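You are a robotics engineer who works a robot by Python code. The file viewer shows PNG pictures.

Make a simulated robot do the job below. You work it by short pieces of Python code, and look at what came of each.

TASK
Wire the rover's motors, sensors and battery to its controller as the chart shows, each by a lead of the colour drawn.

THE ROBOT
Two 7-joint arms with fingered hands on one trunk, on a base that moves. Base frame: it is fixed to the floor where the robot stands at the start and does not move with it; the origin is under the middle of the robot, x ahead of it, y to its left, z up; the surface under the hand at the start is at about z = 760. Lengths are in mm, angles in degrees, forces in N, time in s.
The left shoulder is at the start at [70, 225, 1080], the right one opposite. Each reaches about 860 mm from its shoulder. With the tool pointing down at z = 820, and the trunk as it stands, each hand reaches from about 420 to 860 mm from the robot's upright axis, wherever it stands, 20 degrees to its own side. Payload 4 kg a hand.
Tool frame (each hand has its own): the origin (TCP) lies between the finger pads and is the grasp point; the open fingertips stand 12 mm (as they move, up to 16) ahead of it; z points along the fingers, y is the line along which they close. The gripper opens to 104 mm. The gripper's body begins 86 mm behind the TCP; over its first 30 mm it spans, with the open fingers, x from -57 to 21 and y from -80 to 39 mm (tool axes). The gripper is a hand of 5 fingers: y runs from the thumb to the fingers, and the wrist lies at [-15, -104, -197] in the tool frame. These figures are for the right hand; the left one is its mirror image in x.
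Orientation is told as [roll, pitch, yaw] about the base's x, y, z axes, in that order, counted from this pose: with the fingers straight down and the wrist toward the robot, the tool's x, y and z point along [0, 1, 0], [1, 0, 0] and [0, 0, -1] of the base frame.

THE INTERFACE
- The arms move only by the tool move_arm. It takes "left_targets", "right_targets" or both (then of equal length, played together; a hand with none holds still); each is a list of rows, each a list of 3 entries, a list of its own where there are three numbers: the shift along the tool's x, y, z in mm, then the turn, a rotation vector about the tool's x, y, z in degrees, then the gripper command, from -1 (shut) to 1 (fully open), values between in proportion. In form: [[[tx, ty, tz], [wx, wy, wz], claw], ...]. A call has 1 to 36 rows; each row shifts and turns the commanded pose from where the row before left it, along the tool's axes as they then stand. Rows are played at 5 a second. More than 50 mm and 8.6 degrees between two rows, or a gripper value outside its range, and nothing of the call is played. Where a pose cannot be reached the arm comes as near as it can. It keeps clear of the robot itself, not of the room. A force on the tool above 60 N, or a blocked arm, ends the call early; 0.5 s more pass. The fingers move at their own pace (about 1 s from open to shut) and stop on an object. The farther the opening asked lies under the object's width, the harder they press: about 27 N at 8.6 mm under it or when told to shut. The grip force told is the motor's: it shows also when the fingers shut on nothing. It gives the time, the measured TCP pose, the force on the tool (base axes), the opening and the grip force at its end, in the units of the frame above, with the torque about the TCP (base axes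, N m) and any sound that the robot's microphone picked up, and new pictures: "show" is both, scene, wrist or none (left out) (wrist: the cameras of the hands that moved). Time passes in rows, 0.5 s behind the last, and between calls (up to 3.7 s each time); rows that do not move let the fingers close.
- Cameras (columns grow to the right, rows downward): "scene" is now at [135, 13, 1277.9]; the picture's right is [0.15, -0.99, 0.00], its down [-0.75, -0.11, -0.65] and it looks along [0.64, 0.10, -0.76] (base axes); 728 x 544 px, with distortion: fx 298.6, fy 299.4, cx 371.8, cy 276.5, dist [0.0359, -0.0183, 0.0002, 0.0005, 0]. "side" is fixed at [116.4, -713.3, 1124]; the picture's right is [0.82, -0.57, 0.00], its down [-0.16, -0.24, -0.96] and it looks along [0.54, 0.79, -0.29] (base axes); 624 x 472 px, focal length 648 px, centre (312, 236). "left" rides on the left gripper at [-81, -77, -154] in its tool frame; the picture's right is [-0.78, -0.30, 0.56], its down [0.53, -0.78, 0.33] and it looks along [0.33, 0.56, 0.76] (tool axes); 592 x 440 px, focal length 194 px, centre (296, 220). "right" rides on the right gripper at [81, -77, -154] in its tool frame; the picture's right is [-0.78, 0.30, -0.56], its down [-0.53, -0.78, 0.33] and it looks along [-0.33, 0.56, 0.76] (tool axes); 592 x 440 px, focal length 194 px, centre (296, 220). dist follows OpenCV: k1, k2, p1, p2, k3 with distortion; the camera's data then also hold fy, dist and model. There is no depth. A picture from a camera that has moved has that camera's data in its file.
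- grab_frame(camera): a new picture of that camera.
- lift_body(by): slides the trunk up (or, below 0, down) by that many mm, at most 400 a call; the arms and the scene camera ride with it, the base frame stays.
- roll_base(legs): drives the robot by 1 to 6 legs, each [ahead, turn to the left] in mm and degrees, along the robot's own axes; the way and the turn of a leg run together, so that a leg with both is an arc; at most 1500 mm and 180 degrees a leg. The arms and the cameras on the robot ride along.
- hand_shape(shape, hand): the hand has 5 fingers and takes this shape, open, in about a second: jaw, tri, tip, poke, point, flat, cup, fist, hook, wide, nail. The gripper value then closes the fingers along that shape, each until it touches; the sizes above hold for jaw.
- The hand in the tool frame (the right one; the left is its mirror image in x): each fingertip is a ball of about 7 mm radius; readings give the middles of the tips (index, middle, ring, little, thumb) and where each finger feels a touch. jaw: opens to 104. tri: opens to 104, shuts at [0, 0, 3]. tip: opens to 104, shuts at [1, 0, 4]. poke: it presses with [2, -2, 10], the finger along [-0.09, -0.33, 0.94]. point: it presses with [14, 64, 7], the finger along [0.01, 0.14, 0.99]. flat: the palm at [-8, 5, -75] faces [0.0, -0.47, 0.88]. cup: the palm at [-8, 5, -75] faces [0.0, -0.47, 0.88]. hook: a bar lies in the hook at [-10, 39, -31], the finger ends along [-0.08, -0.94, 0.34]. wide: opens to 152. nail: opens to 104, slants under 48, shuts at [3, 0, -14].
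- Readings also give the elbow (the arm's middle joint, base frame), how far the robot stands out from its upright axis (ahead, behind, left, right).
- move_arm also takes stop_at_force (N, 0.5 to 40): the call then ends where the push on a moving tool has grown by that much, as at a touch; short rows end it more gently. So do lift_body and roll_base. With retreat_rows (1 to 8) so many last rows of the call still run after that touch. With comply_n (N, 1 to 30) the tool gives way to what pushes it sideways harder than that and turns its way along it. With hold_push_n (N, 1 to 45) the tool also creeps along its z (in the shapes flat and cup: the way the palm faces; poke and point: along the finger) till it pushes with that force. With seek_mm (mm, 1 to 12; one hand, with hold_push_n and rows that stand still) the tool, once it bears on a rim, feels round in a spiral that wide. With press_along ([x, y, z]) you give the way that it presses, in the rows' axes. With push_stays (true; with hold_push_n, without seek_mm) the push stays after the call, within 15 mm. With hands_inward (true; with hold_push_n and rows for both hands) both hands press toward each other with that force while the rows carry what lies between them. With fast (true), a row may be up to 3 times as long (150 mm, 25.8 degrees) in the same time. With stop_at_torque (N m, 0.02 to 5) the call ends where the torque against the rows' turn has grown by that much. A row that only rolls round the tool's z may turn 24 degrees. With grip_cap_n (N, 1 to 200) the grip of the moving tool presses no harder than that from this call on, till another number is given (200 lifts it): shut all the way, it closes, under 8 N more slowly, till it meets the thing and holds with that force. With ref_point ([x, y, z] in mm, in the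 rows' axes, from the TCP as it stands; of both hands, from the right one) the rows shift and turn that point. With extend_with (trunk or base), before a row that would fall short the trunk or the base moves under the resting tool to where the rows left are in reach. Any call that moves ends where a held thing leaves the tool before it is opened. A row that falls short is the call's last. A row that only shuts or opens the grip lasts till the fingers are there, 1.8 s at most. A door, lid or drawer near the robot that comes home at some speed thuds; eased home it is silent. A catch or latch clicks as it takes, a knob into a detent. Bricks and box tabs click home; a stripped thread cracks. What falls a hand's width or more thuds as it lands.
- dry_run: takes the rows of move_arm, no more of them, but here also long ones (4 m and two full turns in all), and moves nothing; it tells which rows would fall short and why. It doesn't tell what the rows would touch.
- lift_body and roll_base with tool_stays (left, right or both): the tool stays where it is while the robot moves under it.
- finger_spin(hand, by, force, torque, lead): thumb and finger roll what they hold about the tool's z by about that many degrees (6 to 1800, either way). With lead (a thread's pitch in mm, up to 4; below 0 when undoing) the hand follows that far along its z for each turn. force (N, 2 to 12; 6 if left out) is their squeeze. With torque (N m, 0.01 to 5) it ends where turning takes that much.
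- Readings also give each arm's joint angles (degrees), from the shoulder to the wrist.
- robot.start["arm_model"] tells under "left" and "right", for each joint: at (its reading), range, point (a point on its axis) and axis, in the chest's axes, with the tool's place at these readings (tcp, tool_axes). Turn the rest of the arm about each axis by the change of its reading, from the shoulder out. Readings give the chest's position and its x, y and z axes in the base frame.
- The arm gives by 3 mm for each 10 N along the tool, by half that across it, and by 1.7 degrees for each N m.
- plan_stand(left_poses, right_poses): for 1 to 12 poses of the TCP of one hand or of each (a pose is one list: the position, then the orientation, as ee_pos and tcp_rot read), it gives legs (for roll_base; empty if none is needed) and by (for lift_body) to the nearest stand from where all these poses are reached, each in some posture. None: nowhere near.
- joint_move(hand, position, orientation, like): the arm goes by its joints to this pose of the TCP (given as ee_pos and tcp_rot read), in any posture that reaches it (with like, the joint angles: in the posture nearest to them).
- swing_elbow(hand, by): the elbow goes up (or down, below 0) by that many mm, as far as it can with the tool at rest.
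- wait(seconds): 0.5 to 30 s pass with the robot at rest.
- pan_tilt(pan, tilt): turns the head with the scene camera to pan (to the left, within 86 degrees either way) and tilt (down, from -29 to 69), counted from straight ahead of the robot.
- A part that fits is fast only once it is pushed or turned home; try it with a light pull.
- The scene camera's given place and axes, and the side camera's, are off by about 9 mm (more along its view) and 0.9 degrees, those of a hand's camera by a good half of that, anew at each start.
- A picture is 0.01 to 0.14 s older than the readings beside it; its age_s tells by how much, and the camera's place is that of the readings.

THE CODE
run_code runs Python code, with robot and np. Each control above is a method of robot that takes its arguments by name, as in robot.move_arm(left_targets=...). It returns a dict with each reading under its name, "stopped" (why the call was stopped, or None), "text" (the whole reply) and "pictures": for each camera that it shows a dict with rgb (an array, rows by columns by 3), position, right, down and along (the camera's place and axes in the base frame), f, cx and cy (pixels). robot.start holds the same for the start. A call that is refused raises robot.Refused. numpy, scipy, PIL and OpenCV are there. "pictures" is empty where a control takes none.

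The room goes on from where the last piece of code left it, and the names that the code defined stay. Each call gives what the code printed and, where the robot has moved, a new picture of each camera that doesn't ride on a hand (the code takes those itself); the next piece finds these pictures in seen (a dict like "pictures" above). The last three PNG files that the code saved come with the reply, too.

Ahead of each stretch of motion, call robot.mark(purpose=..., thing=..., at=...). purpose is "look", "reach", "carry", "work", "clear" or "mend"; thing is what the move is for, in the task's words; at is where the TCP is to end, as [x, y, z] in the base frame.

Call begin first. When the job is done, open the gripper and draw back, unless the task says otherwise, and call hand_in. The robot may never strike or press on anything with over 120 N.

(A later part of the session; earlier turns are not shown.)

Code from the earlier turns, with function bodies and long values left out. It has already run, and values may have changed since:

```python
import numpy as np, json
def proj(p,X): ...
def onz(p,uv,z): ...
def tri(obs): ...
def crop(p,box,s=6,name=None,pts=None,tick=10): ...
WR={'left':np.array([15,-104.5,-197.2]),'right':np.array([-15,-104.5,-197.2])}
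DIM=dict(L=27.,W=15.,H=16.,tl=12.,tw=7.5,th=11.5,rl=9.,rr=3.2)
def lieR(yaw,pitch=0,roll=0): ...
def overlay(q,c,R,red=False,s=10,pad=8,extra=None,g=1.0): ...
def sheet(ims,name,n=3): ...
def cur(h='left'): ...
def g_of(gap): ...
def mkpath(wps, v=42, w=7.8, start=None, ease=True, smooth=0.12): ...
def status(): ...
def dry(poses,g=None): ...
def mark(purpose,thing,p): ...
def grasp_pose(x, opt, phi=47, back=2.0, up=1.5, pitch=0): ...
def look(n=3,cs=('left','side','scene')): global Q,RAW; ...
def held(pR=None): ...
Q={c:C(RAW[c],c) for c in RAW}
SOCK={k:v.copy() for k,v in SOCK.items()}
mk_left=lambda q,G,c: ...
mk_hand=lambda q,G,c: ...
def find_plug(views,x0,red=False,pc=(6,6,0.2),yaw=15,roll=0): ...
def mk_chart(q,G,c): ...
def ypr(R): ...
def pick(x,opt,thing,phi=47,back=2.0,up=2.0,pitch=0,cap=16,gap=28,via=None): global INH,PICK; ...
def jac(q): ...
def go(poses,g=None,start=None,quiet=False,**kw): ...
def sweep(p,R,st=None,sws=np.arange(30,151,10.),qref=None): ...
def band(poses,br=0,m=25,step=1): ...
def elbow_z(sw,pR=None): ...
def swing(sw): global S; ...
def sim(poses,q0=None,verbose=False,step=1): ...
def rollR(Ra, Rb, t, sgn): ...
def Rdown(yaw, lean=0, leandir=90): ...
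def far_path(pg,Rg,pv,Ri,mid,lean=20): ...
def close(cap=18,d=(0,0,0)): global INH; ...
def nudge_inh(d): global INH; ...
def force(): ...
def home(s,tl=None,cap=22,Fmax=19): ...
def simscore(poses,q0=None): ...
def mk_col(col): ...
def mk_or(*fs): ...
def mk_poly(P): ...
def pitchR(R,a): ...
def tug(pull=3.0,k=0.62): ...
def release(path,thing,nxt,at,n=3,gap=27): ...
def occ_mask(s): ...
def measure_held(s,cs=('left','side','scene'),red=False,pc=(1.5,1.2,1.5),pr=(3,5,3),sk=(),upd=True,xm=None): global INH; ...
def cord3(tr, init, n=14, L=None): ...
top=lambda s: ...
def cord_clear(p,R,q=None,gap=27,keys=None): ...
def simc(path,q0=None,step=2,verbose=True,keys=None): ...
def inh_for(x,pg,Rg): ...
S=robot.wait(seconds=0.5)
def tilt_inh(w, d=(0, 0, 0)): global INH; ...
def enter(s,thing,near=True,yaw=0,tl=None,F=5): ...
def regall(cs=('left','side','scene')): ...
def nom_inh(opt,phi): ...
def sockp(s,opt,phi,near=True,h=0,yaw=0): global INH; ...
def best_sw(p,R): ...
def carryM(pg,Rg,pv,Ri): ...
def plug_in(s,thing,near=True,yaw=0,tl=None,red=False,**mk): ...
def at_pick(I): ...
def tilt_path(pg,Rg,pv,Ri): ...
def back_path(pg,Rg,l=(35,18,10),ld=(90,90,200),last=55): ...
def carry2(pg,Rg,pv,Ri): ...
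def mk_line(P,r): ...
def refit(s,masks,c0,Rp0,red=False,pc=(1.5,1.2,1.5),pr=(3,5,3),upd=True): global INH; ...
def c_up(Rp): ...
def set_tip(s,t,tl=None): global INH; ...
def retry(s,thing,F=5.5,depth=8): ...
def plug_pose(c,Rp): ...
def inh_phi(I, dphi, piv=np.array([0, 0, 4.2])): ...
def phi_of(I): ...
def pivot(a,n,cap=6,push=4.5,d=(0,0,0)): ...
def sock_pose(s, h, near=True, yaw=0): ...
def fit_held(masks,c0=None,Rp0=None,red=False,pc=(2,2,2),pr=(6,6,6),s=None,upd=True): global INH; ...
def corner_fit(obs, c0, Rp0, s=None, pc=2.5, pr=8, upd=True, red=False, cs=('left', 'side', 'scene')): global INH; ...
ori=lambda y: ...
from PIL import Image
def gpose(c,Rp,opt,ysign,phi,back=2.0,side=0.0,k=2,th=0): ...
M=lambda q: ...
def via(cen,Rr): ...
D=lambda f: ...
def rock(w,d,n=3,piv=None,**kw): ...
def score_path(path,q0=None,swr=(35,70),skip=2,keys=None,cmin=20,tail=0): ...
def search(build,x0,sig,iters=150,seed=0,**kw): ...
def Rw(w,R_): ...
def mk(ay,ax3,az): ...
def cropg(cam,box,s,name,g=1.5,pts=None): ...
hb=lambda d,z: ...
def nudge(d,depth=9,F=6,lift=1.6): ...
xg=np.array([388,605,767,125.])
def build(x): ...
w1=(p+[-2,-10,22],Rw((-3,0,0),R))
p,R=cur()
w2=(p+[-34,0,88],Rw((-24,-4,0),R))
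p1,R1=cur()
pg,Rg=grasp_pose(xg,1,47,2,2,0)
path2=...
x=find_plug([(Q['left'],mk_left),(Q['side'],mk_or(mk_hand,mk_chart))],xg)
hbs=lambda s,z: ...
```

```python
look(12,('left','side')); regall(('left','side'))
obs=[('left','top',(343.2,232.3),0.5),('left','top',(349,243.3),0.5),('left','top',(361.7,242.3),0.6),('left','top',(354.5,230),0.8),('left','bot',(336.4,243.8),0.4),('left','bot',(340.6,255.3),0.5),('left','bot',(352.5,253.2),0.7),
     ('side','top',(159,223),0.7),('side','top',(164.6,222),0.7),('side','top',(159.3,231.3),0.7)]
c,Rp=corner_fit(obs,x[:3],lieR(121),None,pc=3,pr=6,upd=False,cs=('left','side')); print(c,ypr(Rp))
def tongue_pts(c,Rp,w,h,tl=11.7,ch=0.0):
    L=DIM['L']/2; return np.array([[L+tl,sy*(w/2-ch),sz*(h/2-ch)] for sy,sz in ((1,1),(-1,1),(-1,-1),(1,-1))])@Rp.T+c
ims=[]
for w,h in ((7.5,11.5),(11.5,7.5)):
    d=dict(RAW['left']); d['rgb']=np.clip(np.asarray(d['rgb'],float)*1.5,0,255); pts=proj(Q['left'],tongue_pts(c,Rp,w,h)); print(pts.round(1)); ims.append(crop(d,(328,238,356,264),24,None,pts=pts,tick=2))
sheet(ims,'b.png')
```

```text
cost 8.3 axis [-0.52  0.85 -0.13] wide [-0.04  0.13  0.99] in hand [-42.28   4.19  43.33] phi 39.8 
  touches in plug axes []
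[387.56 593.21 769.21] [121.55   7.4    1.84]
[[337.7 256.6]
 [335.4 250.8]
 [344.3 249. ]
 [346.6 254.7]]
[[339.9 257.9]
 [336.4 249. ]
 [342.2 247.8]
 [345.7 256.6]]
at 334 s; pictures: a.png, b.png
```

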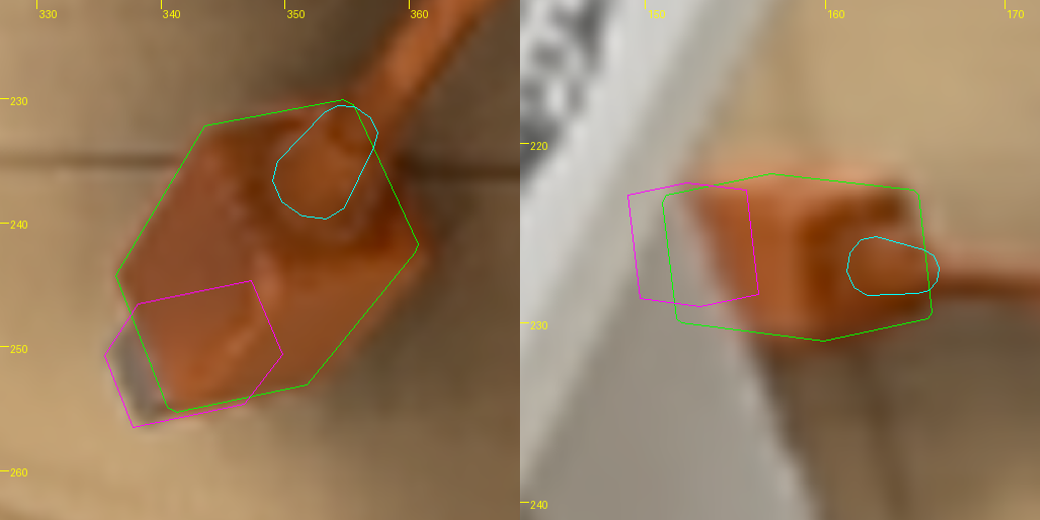

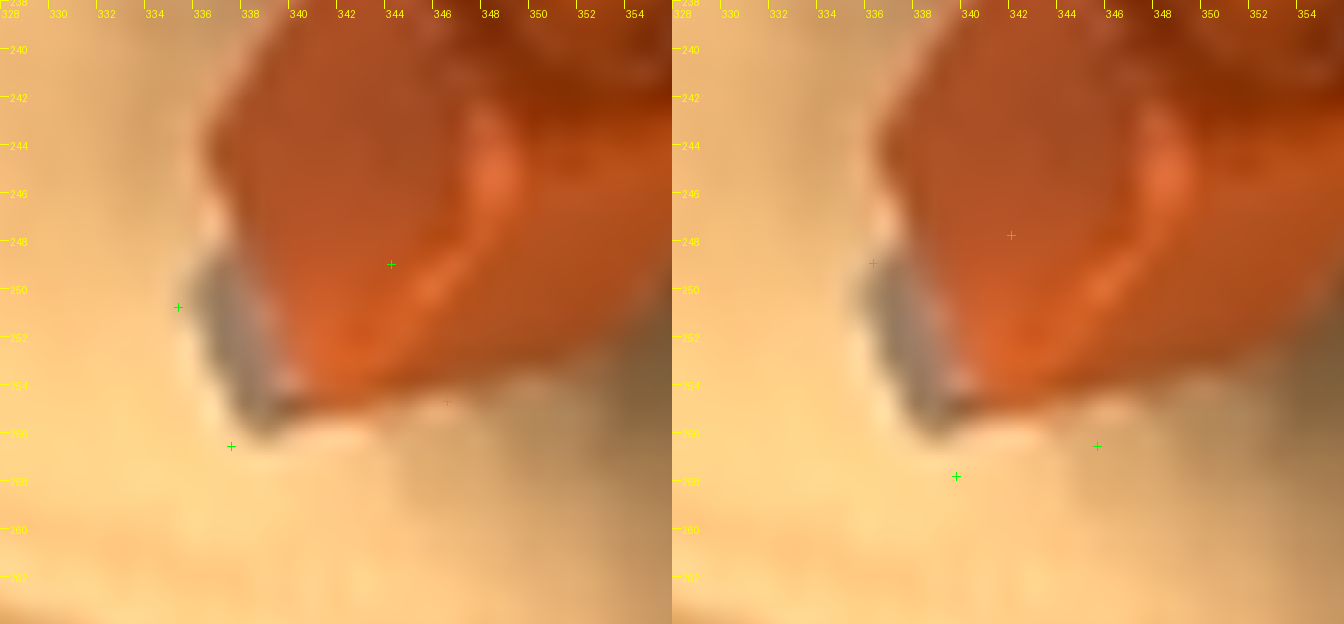

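```python
x=np.array([c[0],c[1],768.5,121.5]); PC,PR=c,Rp
pick(x,1,'orange lead, free plug for MAST',phi=50,back=2.5,up=1.0,gap=23)
look(4); regall(('left','side')); p,R=cur(); tips=[p+R@np.array(t) for t in (S['left_fingertips'][0],S['left_fingertips'][4])]
print([((t-PC)@PR).round(1) for t in tips])
sheet([overlay(Q['left'],PC,PR,False,pad=22,s=8,g=1.8)],'a.png')
```

```text
[(10.8, 'fingers', 'table'), (11.1, 'fingers', 'EDGE_m'), (11.3, 'fingers', 'board'), (13.0, 'tips', 'board')]
above: err [-0.62  0.55 -0.53] None
t 336.4 stop: None | p [389.8  591.33 773.3 ] F [-0.82  0.57 -0.7 ] Tq [-0.02  0.    0.03] gap 25.2 gf 0.0 
  q [-49.2, 37.0, 15.2, 116.0, -12.1, -89.0, 60.3] sw 62 arm clear 124 chest z 1237.3 tips [0.1, 19.0, 4.2] [0.3, -20.4, 3.0]
   left joints allow a turn about the tool's z of : [260.0, -190.0]
  err [0.07 1.85 1.27] [-0.1  -0.41  0.09]
no sockets
[array([ -0.1, -19.9,   1.7]), array([-0.9, 19.5,  1.1])]
at 336 s; pictures: scene, side, a.png
```

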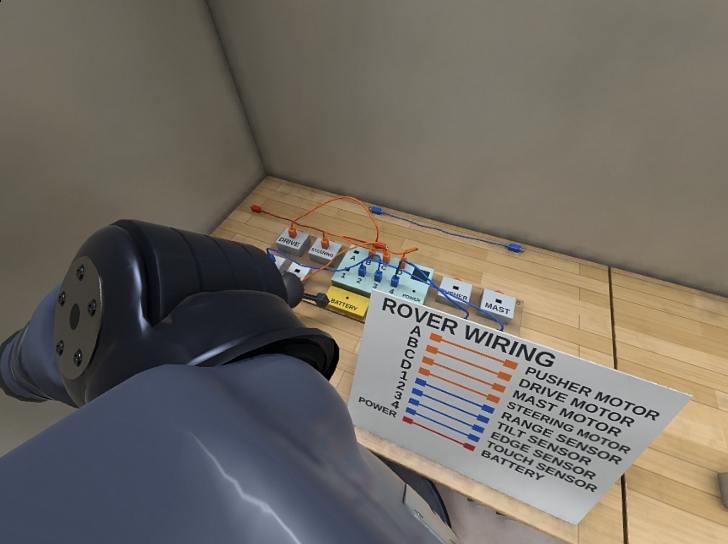

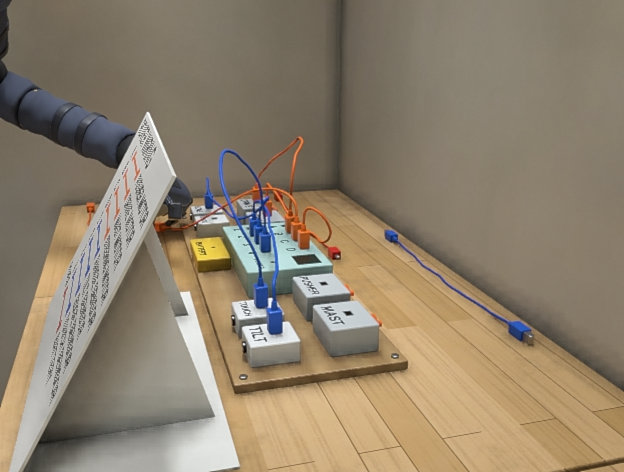

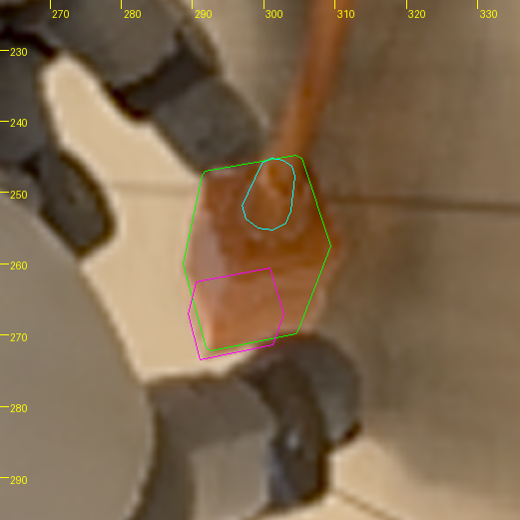

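```python
close(18,tuple(-1.5*PR[:,0]*[1,1,0]+[0,0,-1.3]))
p,R=cur(); c=R.T@(PC+[0,0,-0.5]-p); c[1]=-1.0; INH=(c,R.T@PR); print(INH[0],phi_of(INH))
look(4); c,Rp=held(); sheet([overlay(Q['left'],c,Rp,False,pad=22,s=8,g=1.8)],'a.png')
pv,Ri=sock_pose('MAST',26,True); print(pv)
def build(x): return mkpath([(p+[-3,-8,45],R),(np.array([450,490,930])+x[0:3],Rw(x[3:6],Rdown(20,22,280))),(np.array([570,330,1030])+x[6:9],Rw(x[9:12],Rdown(0,5,90))),(np.array([610,120,985])+x[12:15],Rw(x[15:18],Rdown(0,30,90))),(pv+[6,0,45],Ri),(pv,Ri)],v=36,w=7.5)
path=build(np.zeros(18)); qs=simc(path,step=2,keys=['2','3','4','B','D'])
print([round(float(np.linalg.norm(pp-top('C')))) for pp,_ in path])
```

```text
t 337.5 stop: None | p [391.92 589.09 772.  ] F [-1.46  1.83  2.4 ] Tq [ 0.02 -0.03  0.  ] gap 14.0 gf 9.5 
  q [-48.7, 36.9, 14.8, 115.8, -12.4, -89.2, 60.3] sw 62 arm clear 122 chest z 1237.3 tips [-2.1, 13.0, 3.8] [0.4, -13.1, 2.0]
   left_mean force : [0.39, 0.06, 0.77]
   left_touch : [[-2.5, 9.3, 4.8], None, None, None, [0.5, -7.7, 1.6]]
   right_mean force : [-0.19, 0.24, 0.23]
   left joints allow a turn about the tool's z of : [260.0, -190.0]
  err [ 1.34 -0.98  0.  ] [ 0.14 -0.03  0.  ]
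in hand [ 2.86 -1.3   5.62]
[ 2.35 -1.    6.23] 42.79861592147794
[577.73  31.75 854.07]
n=24 room -6@21 body 82 joint -1(j4)@6 hand (24.1, 'fingers', 'EDGE_m')@0 max dq 15 end sw 40 [  7.  31. -26. 108.  10. -49.  83.]
cords (-37, '4', 'wrist') @ 23
  0 [390. 587. 792.] sw 62 [-51.  37.  17. 120. -11. -91.  59.] (24.1, 'fingers', 'EDGE_m') (26, '3', 'palm')
  2 [397. 563. 854.] sw 62 [-57.  38.  27. 133.  -5. -93.  56.] (58.3, 'tips', 'EDGE_m') (35, '3', 'fingers')
  4 [429. 518. 905.] sw 59 [-55.  40.  34. 141.   3. -94.  53.] (72.2, 'cam', 'chart') (34, '3', 'tips')
  6 [465. 471. 947.] sw 55 [-49.  44.  39. 145.  15. -96.  50.] (59.3, 'cam', 'chart') (79, '3', 'tips')
  8 [508. 423. 989.] sw 51 [-37.  52.  42. 143.  32. -98.  49.] (107.7, 'cam', 'chart') (89, 'B', 'tips')
  10 [ 549.  371. 1021.] sw 51 [-26.  60.  38. 137.  44. -95.  52.] (141.9, 'wrist', 'chart') (71, 'B', 'tips')
  12 [ 575.  314. 1030.] sw 56 [-16.  66.  27. 133.  50. -86.  58.] (168.4, 'wrist', 'chart') (85, 'B', 'tips')
  14 [ 593.  245. 1021.] sw 62 [  4.  70.   1. 129.  48. -78.  70.] (164.2, 'tips', 'plugD') (85, '4', 'tips')
  16 [ 606.  172. 1003.] sw 54 [ 17.  57. -13. 125.  40. -78.  73.] (149.9, 'wrist', 'chart') (106, '4', 'fingers')
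  18 [609. 109. 980.] sw 48 [ 19.  47. -19. 121.  32. -73.  76.] (123.9, 'wrist', 'chart') (95, '4', 'flange')
  20 [593.  47. 933.] sw 43 [ 15.  36. -24. 117.  19. -65.  81.] (71.7, 'wrist', 'chart') (41, '4', 'forearm')
  22 [580.  32. 871.] sw 40 [  8.  32. -25. 110.  11. -52.  83.] (42.8, 'wrist', 'chart') (-22, '4', 'wrist')
  23 [578.  32. 854.] sw 40 [  7.  31. -26. 108.  10. -49.  83.] (37.0, 'tips', 'MAST_m') (-37, '4', 'wrist')
[345, 335, 317, 293, 267, 244, 225, 209, 197, 190, 187, 185, 181, 180, 184, 193, 208, 224, 241, 259, 276, 283, 279, 278]
at 338 s; pictures: scene, side, a.png
```

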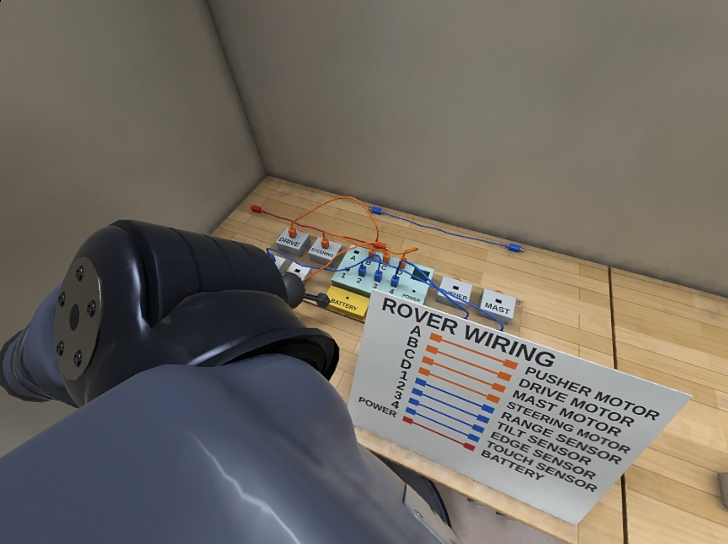

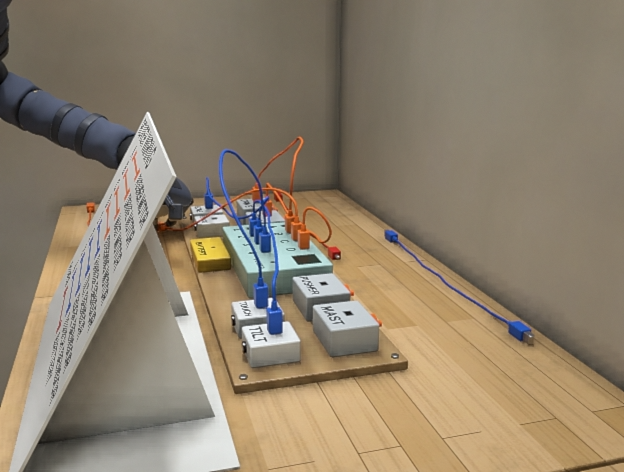

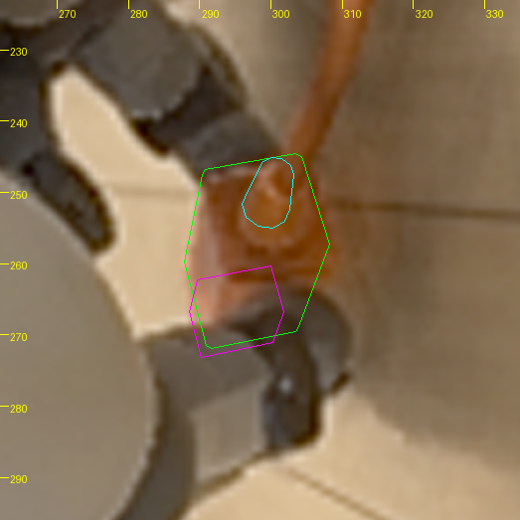

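```python
def build(x): return mkpath([(p+[-3,-8,45],R),(np.array([470,510,950])+x[0:3],Rw(x[3:6],Rdown(20,22,270))),(np.array([610,340,1085])+x[6:9]*[1,1,0.3],Rw(x[9:12],Rdown(0,10,150))),(np.array([625,130,1020])+x[12:15],Rw(x[15:18],Rdown(0,30,100))),(pv+[10,0,50],Ri),(pv,Ri)],v=37,w=7.5)
x=search(build,np.zeros(18),[15,15,15,10,10,10,20,20,20,12,12,12,15,15,15,10,10,10],iters=200,swr=(62,80),skip=3,tail=4,cmin=25,keys=['2','3','4','B','D'],seed=4)
path=build(x); qs=simc(path,step=2,keys=['2','3','4','B','D'])
print([round(float(np.linalg.norm(pp-top('C')))) for pp,_ in path])
```

```text
(np.float64(39.62579678608205), {'n': 30, 'jm': 10, 'sw': 65, 'room': 16, 'body': 101, 'cord': 35, 'hand': 46.1, 'dq': 14}) [ 60.  36.  20.   3.   5.   3.  47. -28.  -2. -27.  18.  38.  35. -39. -17.  -0. -28.  21.]
n=30 room 16@29 body 101 joint 10(j1)@2 hand (24.5, 'fingers', 'EDGE_m')@0 max dq 14 end sw 64 [ 22.  46. -51. 108.   5. -46. 111.]
cords (-37, '4', 'wrist') @ 29
  0 [389. 586. 793.] sw 62 [-51.  37.  17. 120. -11. -92.  59.] (24.5, 'fingers', 'EDGE_m') (26, '3', 'palm')
  2 [403. 574. 857.] sw 62 [-56.  39.  28. 131.  -5. -95.  55.] (56.7, 'fingers', 'plugEDGE') (31, '3', 'fingers')
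  4 [458. 564. 913.] sw 60 [-53.  44.  38. 133.   6. -96.  48.] (69.6, 'tips', 'plugEDGE') (35, '3', 'tips')
  6 [519. 550. 960.] sw 56 [-46.  51.  44. 131.  16. -96.  44.] (114.7, 'tips', 'plugDRIVE') (77, '3', 'tips')
  8 [ 561.  521. 1000.] sw 51 [ -35.   57.   46.  126.   29. -101.   47.] (151.2, 'tips', 'plugSTEERING') (83, 'B', 'tips')
  10 [ 603.  465. 1038.] sw 50 [ -20.   66.   38.  119.   43. -104.   61.] (185.5, 'palm', 'back') (82, 'B', 'tips')
  12 [ 638.  394. 1069.] sw 58 [ -4.  76.  21. 114.  57. -99.  80.] (155.0, 'fingers', 'back') (101, 'B', 'tips')
  14 [ 656.  325. 1084.] sw 62 [ 21.  79.  -5. 113.  64. -91.  96.] (142.0, 'fingers', 'back') (133, 'B', 'tips')
  16 [ 658.  260. 1078.] sw 59 [ 29.  70. -15. 121.  47. -92. 103.] (150.7, 'fingers', 'back') (148, 'B', 'curled')
  18 [ 660.  188. 1056.] sw 60 [ 33.  58. -29. 125.  21. -92. 105.] (151.1, 'tips', 'back') (156, '4', 'flange')
  20 [ 660.  125. 1026.] sw 61 [ 33.  49. -43. 123.  -5. -88. 107.] (91.6, 'wrist', 'chart') (94, '4', 'forearm')
  22 [659.  84. 997.] sw 62 [ 32.  44. -50. 117. -20. -81. 110.] (46.1, 'wrist', 'chart') (45, '4', 'forearm')
  24 [635.  54. 966.] sw 62 [ 31.  45. -49. 117.  -7. -72. 110.] (50.0, 'wrist', 'chart') (45, '4', 'forearm')
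  26 [601.  35. 929.] sw 63 [ 28.  47. -49. 116.   5. -60. 110.] (46.1, 'wrist', 'chart') (30, '4', 'wrist')
  28 [581.  32. 872.] sw 65 [ 24.  47. -50. 110.   7. -48. 110.] (43.6, 'wrist', 'chart') (-21, '4', 'wrist')
  29 [578.  32. 854.] sw 64 [ 22.  46. -51. 108.   5. -46. 111.] (37.0, 'tips', 'MAST_m') (-37, '4', 'wrist')
[344, 335, 323, 307, 292, 281, 274, 269, 261, 252, 245, 241, 241, 243, 245, 245, 245, 246, 251, 258, 266, 274, 279, 282, 285, 287, 286, 284, 279, 278]
at 338 s; pictures: none, as the robot has not moved
```

```python
for h in (26,0):
    ps,Rs=sock_pose('MAST',h,True); print(h,(ps+Rs@WR['left']).round()); sweep(ps,Rs,sws=np.arange(50,101,10.))
def build2(k,z=1080): 
    return mkpath([(p+[-3,-8,45],R),((520,540,965),Rw((3,5,3),Rdown(20,22,270))),((650,320,z),Rw(np.array([-20,12,38])*k,Rdown(0,10,150))),((650,95,1005),Rw(np.array([0,-14,21])*k,Rdown(0,30,100))),(pv+[10,0,50],Ri),(pv,Ri)],v=37,w=7.5)
for k in (0.5,0.75,1,1.25): print(k,score_path(build2(k),swr=(62,80),skip=3,tail=4,keys=['2','3','4','B','D']))
```

```text
26 [468. 173. 989.]
  sw 50 room 8 body 96 [ 12.  38. -35. 108.   8. -48.  95.] [-172.   48.  -85.]
  sw 60 room 13 body 107 [ 19.  44. -45. 108.   6. -47. 106.] [-174.   47.  -74.]
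  sw 70 room 20 body 116 [ 28.  49. -58. 108.   4. -46. 117.] [-176.   46.  -63.]
  sw 80 room 27 body 122 [ 39.  52. -73. 108.   1. -46. 129.] [-179.   46.  -51.]
  sw 90 room 35 body 126 [ 52.  53. -89. 108.  -2. -46. 141.] [178.  46. -39.]
  sw 100 room 42 body 127 [  65.   52. -106.  108.   -4.  -46.  152.] [176.  46. -28.]
0 [468. 173. 963.]
  sw 50 room 12 body 93 [ 11.  37. -36. 105.   6. -44.  96.] [-174.   44.  -84.]
  sw 60 room 20 body 104 [ 18.  42. -46. 105.   3. -43. 107.] [-177.   43.  -73.]
  sw 70 room 25 body 113 [ 26.  47. -59. 105.  -0. -43. 119.] [180.  43. -61.]
  sw 80 room 29 body 119 [ 37.  50. -73. 105.  -3. -43. 131.] [177.  43. -49.]
  sw 90 room 35 body 122 [ 49.  51. -89. 105.  -6. -44. 143.] [174.  44. -37.]
  sw 100 room 41 body 124 [  61.   51. -105.  105.   -8.  -45.  155.] [172.  45. -25.]
0.5 (np.float64(124.23815197911318), {'n': 27, 'jm': -29, 'sw': 120, 'room': 46, 'body': 101, 'cord': 35, 'hand': 70.8, 'dq': 12})
0.75 (np.float64(43.096950052492986), {'n': 27, 'jm': 10, 'sw': 57, 'room': 12, 'body': 101, 'cord': 35, 'hand': 70.8, 'dq': 17})
1 (np.float64(39.81375984489729), {'n': 28, 'jm': 10, 'sw': 61, 'room': 13, 'body': 101, 'cord': 33, 'hand': 68.7, 'dq': 15})
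1.25 (np.float64(43.85895532112485), {'n': 29, 'jm': 7, 'sw': 64, 'room': 16, 'body': 101, 'cord': 33, 'hand': 55.7, 'dq': 13})
at 338 s; pictures: none, as the robot has not moved
```

```python
path=build2(1.0); dry(path)
mark('carry','orange lead, free plug for MAST',pv)
go(path[:-4],grip_cap_n=20)
look(1)
for k in ('scene','side','left'):
    Image.fromarray(np.clip(RAW[k]['rgb'],0,255).astype(np.uint8)).resize((RAW[k]['rgb'].shape[1]*2,RAW[k]['rgb'].shape[0]*2),Image.BICUBIC).save(k+'_now.png')
```

```text
every row is in reach
t 342.8 stop: None | p [620.46  49.72 961.1 ] F [ 0.09  1.61 -1.2 ] Tq [0.03 0.04 0.01] gap 14.1 gf 9.1 
  q [28.2, 43.5, -41.8, 118.0, 5.1, -71.6, 103.4] sw 57 arm clear 28 chest z 1236.9 tips [-0.8, 13.5, 4.5] [0.3, -13.4, 1.6]
   left_touch : [[-0.9, 8.9, 4.5], None, None, None, [-0.8, -7.7, 1.7]]
   left joints allow a turn about the tool's z of : [350.0, -90.0]
  err [-1.42 -1.47  1.54] [-0.2   0.12 -0.14]
at 343 s; pictures: scene, side, scene_now.png, side_now.png, left_now.png
```

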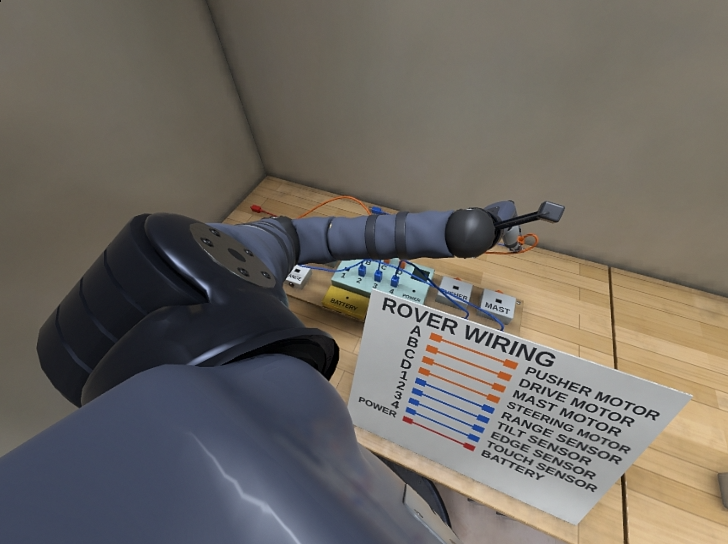

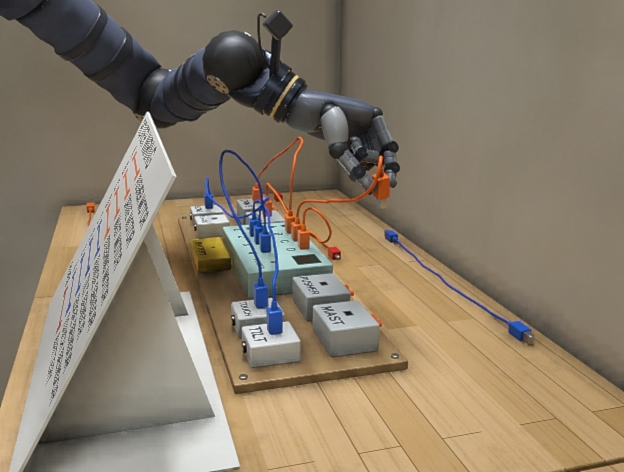

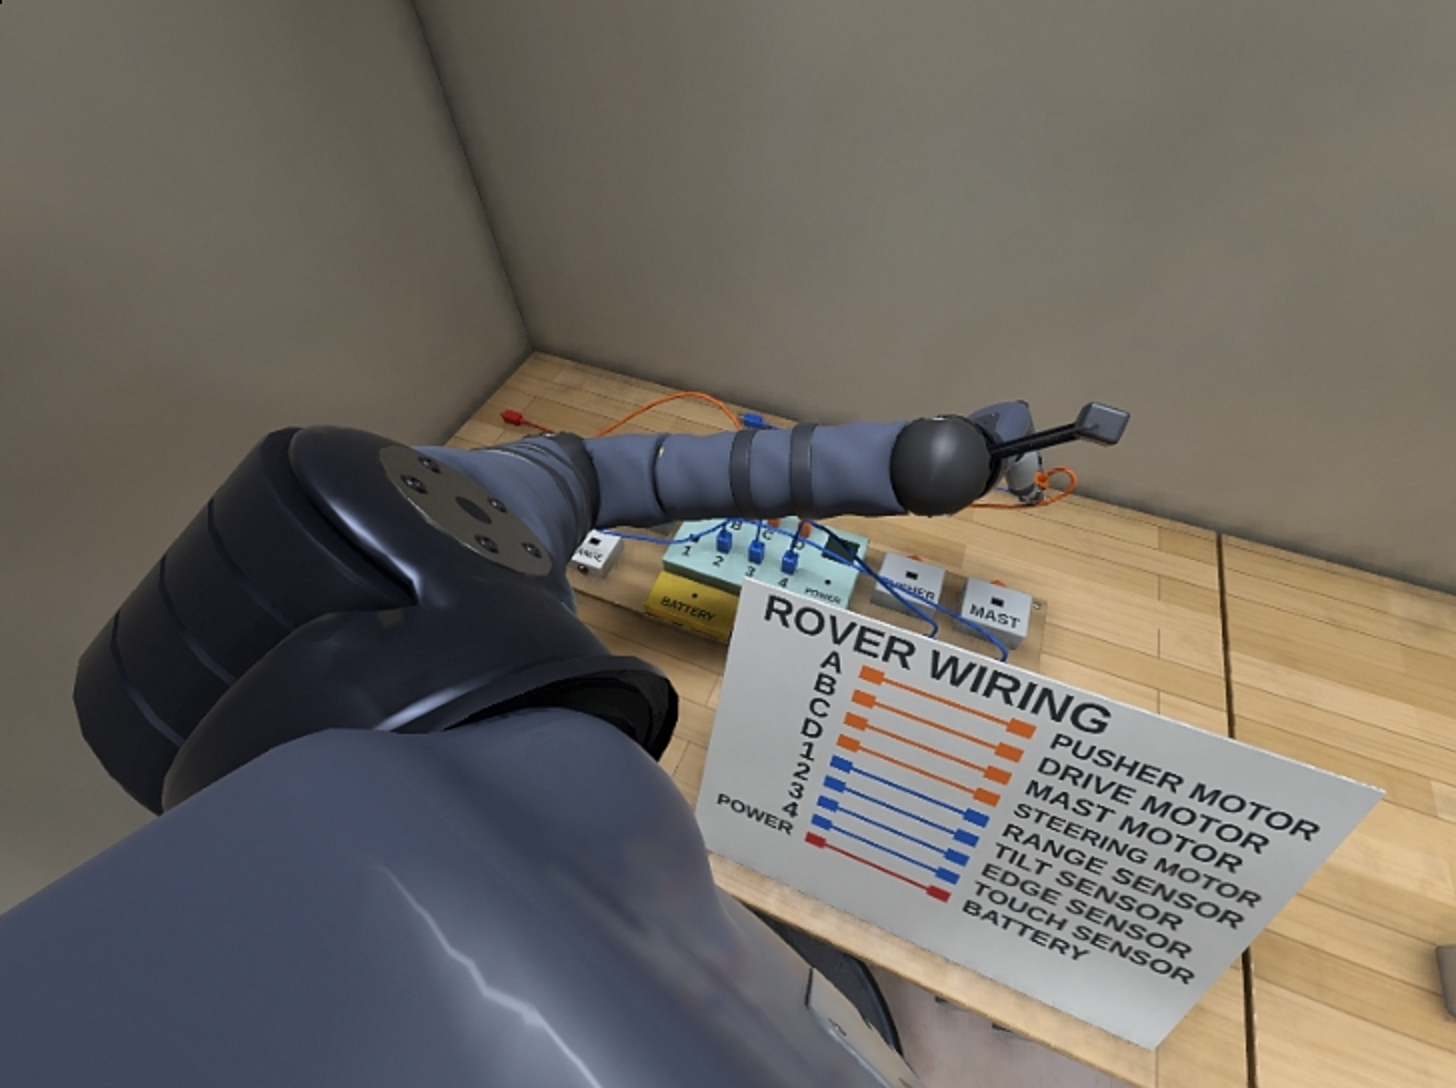

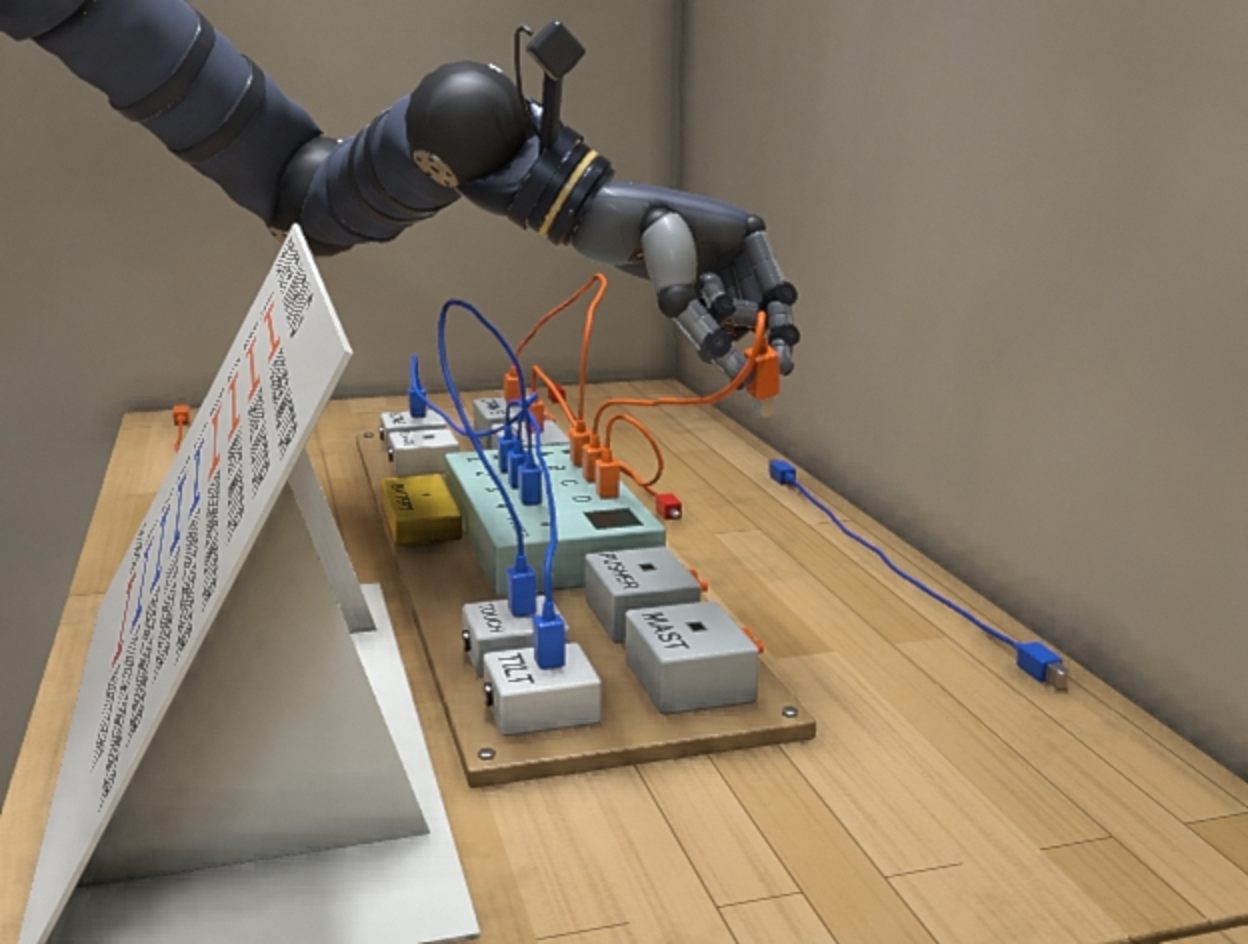

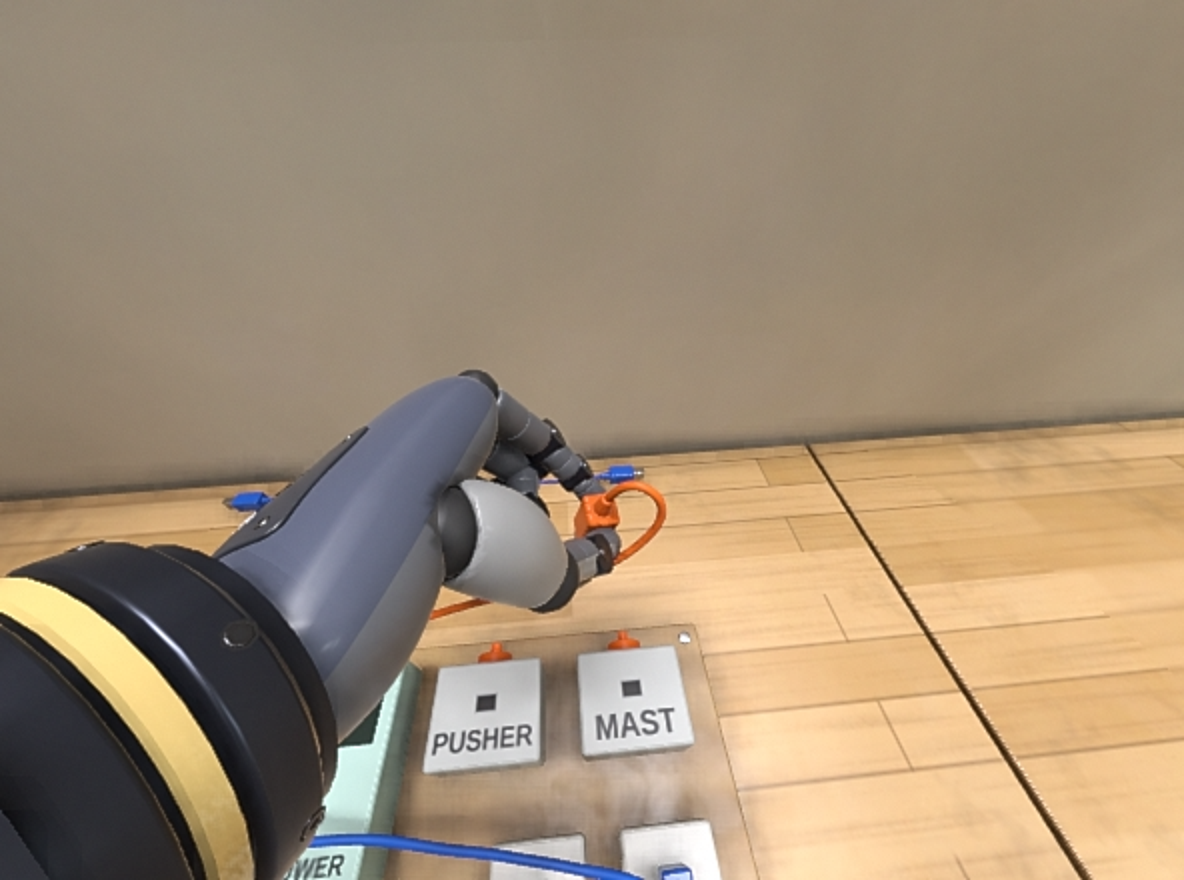

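```python
swing(80)
rest=mkpath([(pv+[12,2,50],Ri),(pv,Ri)],v=22,w=5); qs=simc(rest,verbose=False,keys=['2','4'])
go(rest)
look(5); measure_held('MAST')
cropg('side',(315,255,385,325),13,'b.png',1.2)
Image.fromarray(np.clip(RAW['left']['rgb'],0,255).astype(np.uint8)).resize((1184,880),Image.BICUBIC).save('c.png')
```

```text
swing by 89.040590885131
t 344.1 stop: None | p [620.96  49.47 961.1 ] F [-0.16  0.16 -0.1 ] Tq [-0.    0.01  0.03] gap 11.4 gf 8.9 
  q [52.9, 54.0, -73.3, 118.1, 8.9, -69.3, 124.8] sw 80 arm clear 70 chest z 1237.3 tips [-0.8, 13.5, 4.5] [0.9, -13.9, 3.1]
   left_touch : [[-1.8, 8.6, 3.8], None, None, None, [-0.5, -7.2, 2.7]]
n=7 room 29@6 body 123 joint 26(j4)@0 hand (37.0, 'tips', 'MAST_m')@6 max dq 6 end sw 82 [ 41.  53. -76. 109.   0. -46. 131.]
cords (-37, '4', 'wrist') @ 6
t 346.3 stop: None | p [576.74  34.16 854.1 ] F [-0.57  1.07 -0.4 ] Tq [ 0.04  0.01 -0.02] gap 11.4 gf 9.4 
  q [40.4, 52.7, -74.9, 109.1, 0.7, -46.2, 130.7] sw 81 arm clear 28 chest z 1237.5 tips [-0.8, 13.5, 4.5] [0.9, -13.9, 3.1]
   left_touch : [[-1.0, 9.1, 3.9], None, None, None, [0.1, -7.0, 3.2]]
   left joints allow a turn about the tool's z of : [340.0, -130.0]
  err [-1.    2.41  0.03] [-0.01  0.12  0.14]
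no sockets
no sockets
shift [1.18 0.1  0.8 ] turn [ 8.88 -4.   -2.36] tip-sock [ 1.97  6.39 15.7 ] in hand [1.84 0.18 5.6 ]
at 346 s; pictures: scene, side, a.png, b.png, c.png
```

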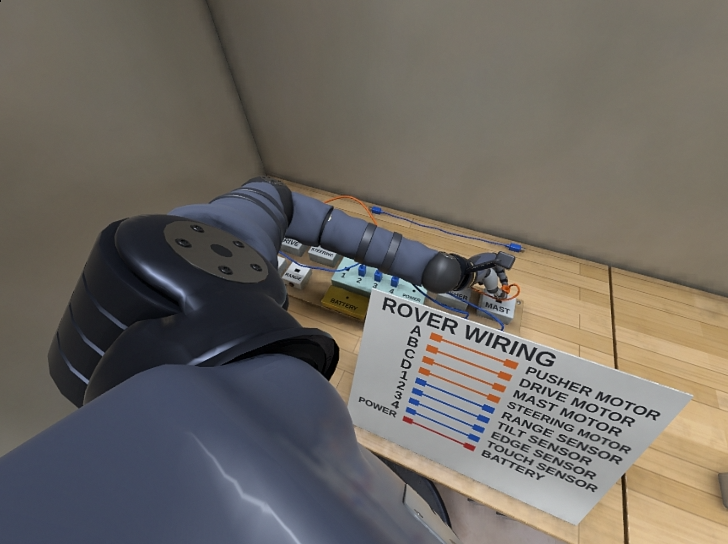

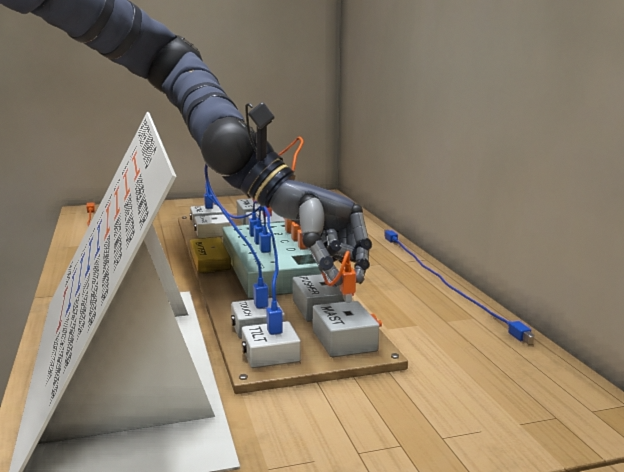

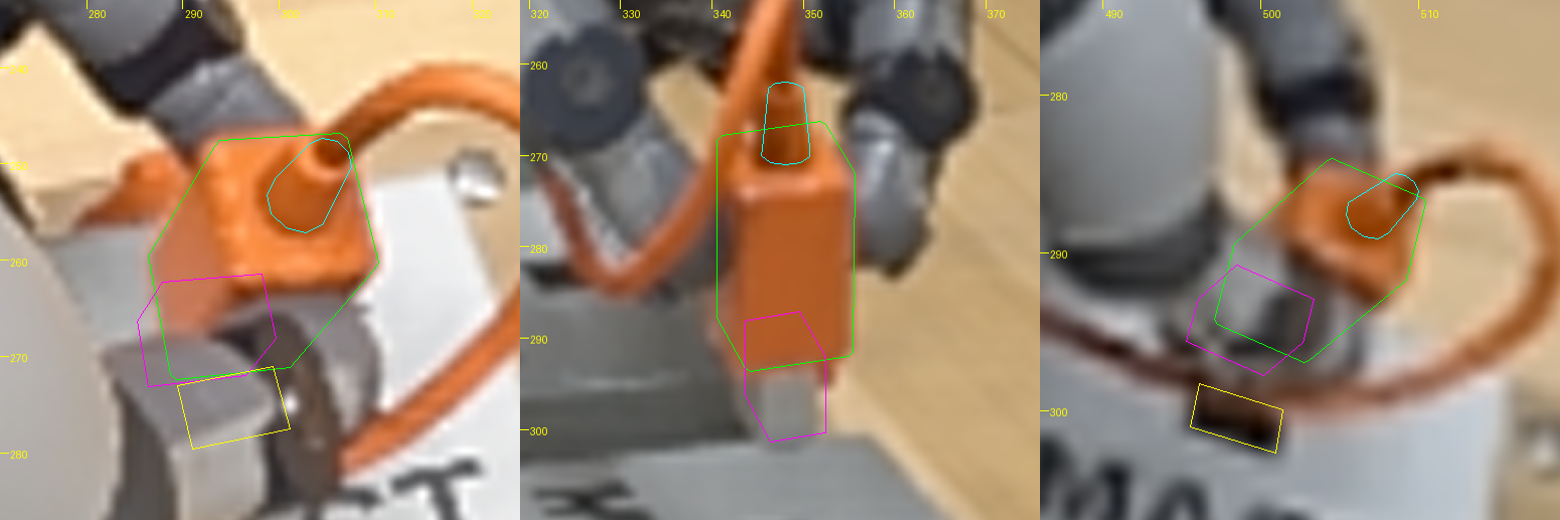

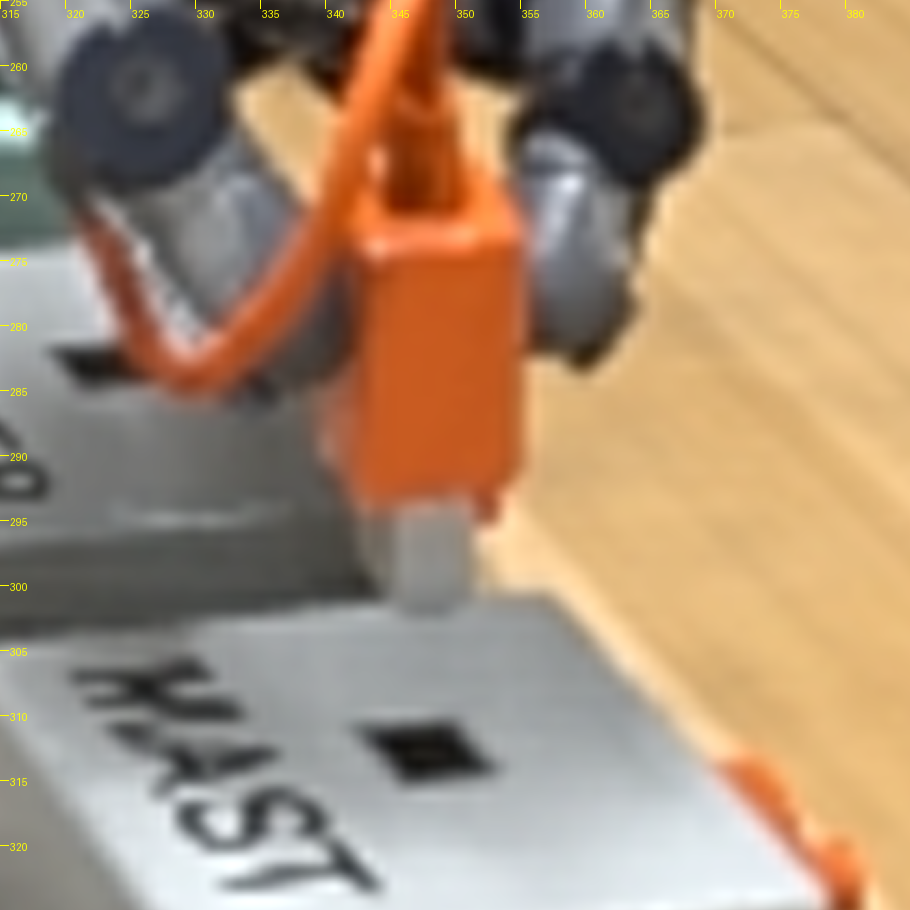

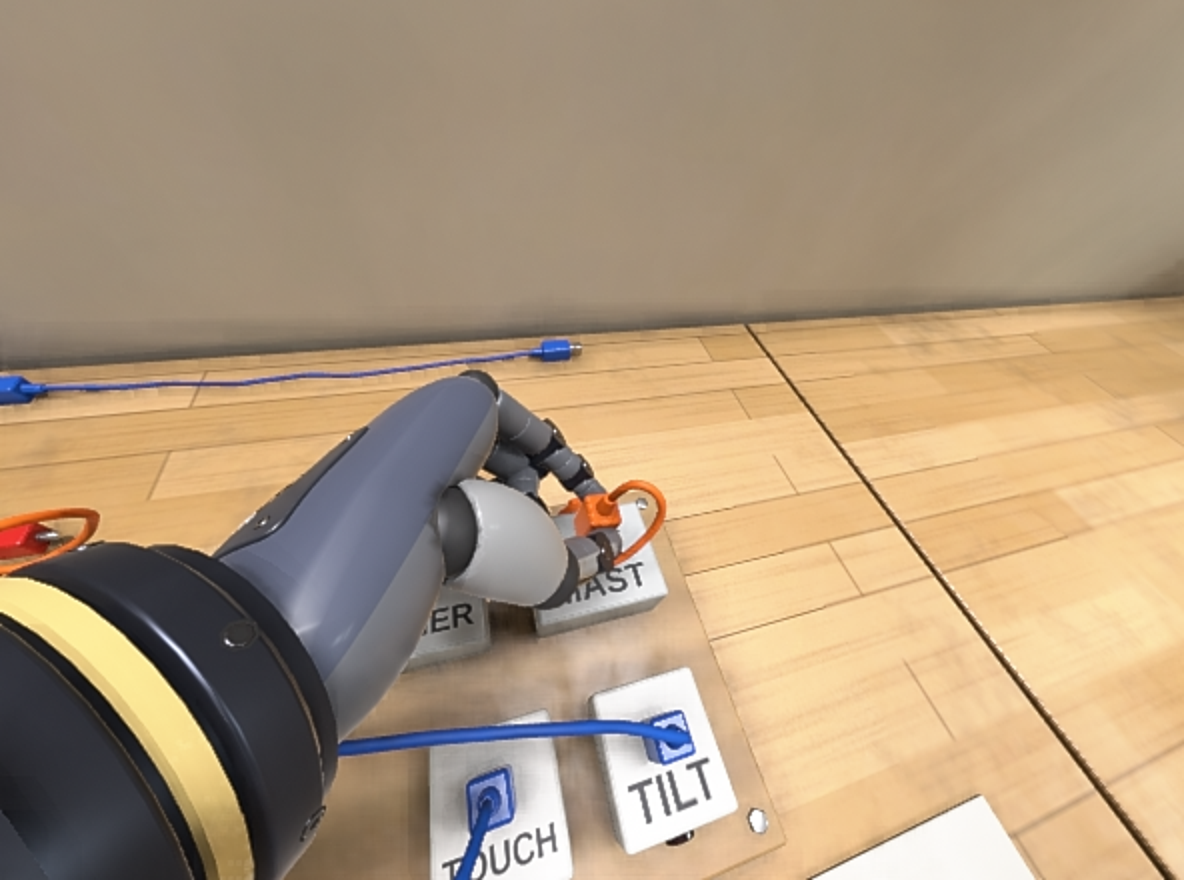

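```python
cropg('left',(278,236,322,276),24,'a.png',1.0)
scs=lambda s:SOCK[s]+np.array([[4,6,0],[4,-6,0],[-4,-6,0],[-4,6,0]])
cropg('scene',(488,276,520,308),30,'b.png',1.2,proj(Q['scene'],scs('MAST')))
cropg('side',(334,286,362,320),28,'c.png',1.2,proj(Q['side'],scs('MAST')))
```

```text
at 346 s; pictures: a.png, b.png, c.png
```

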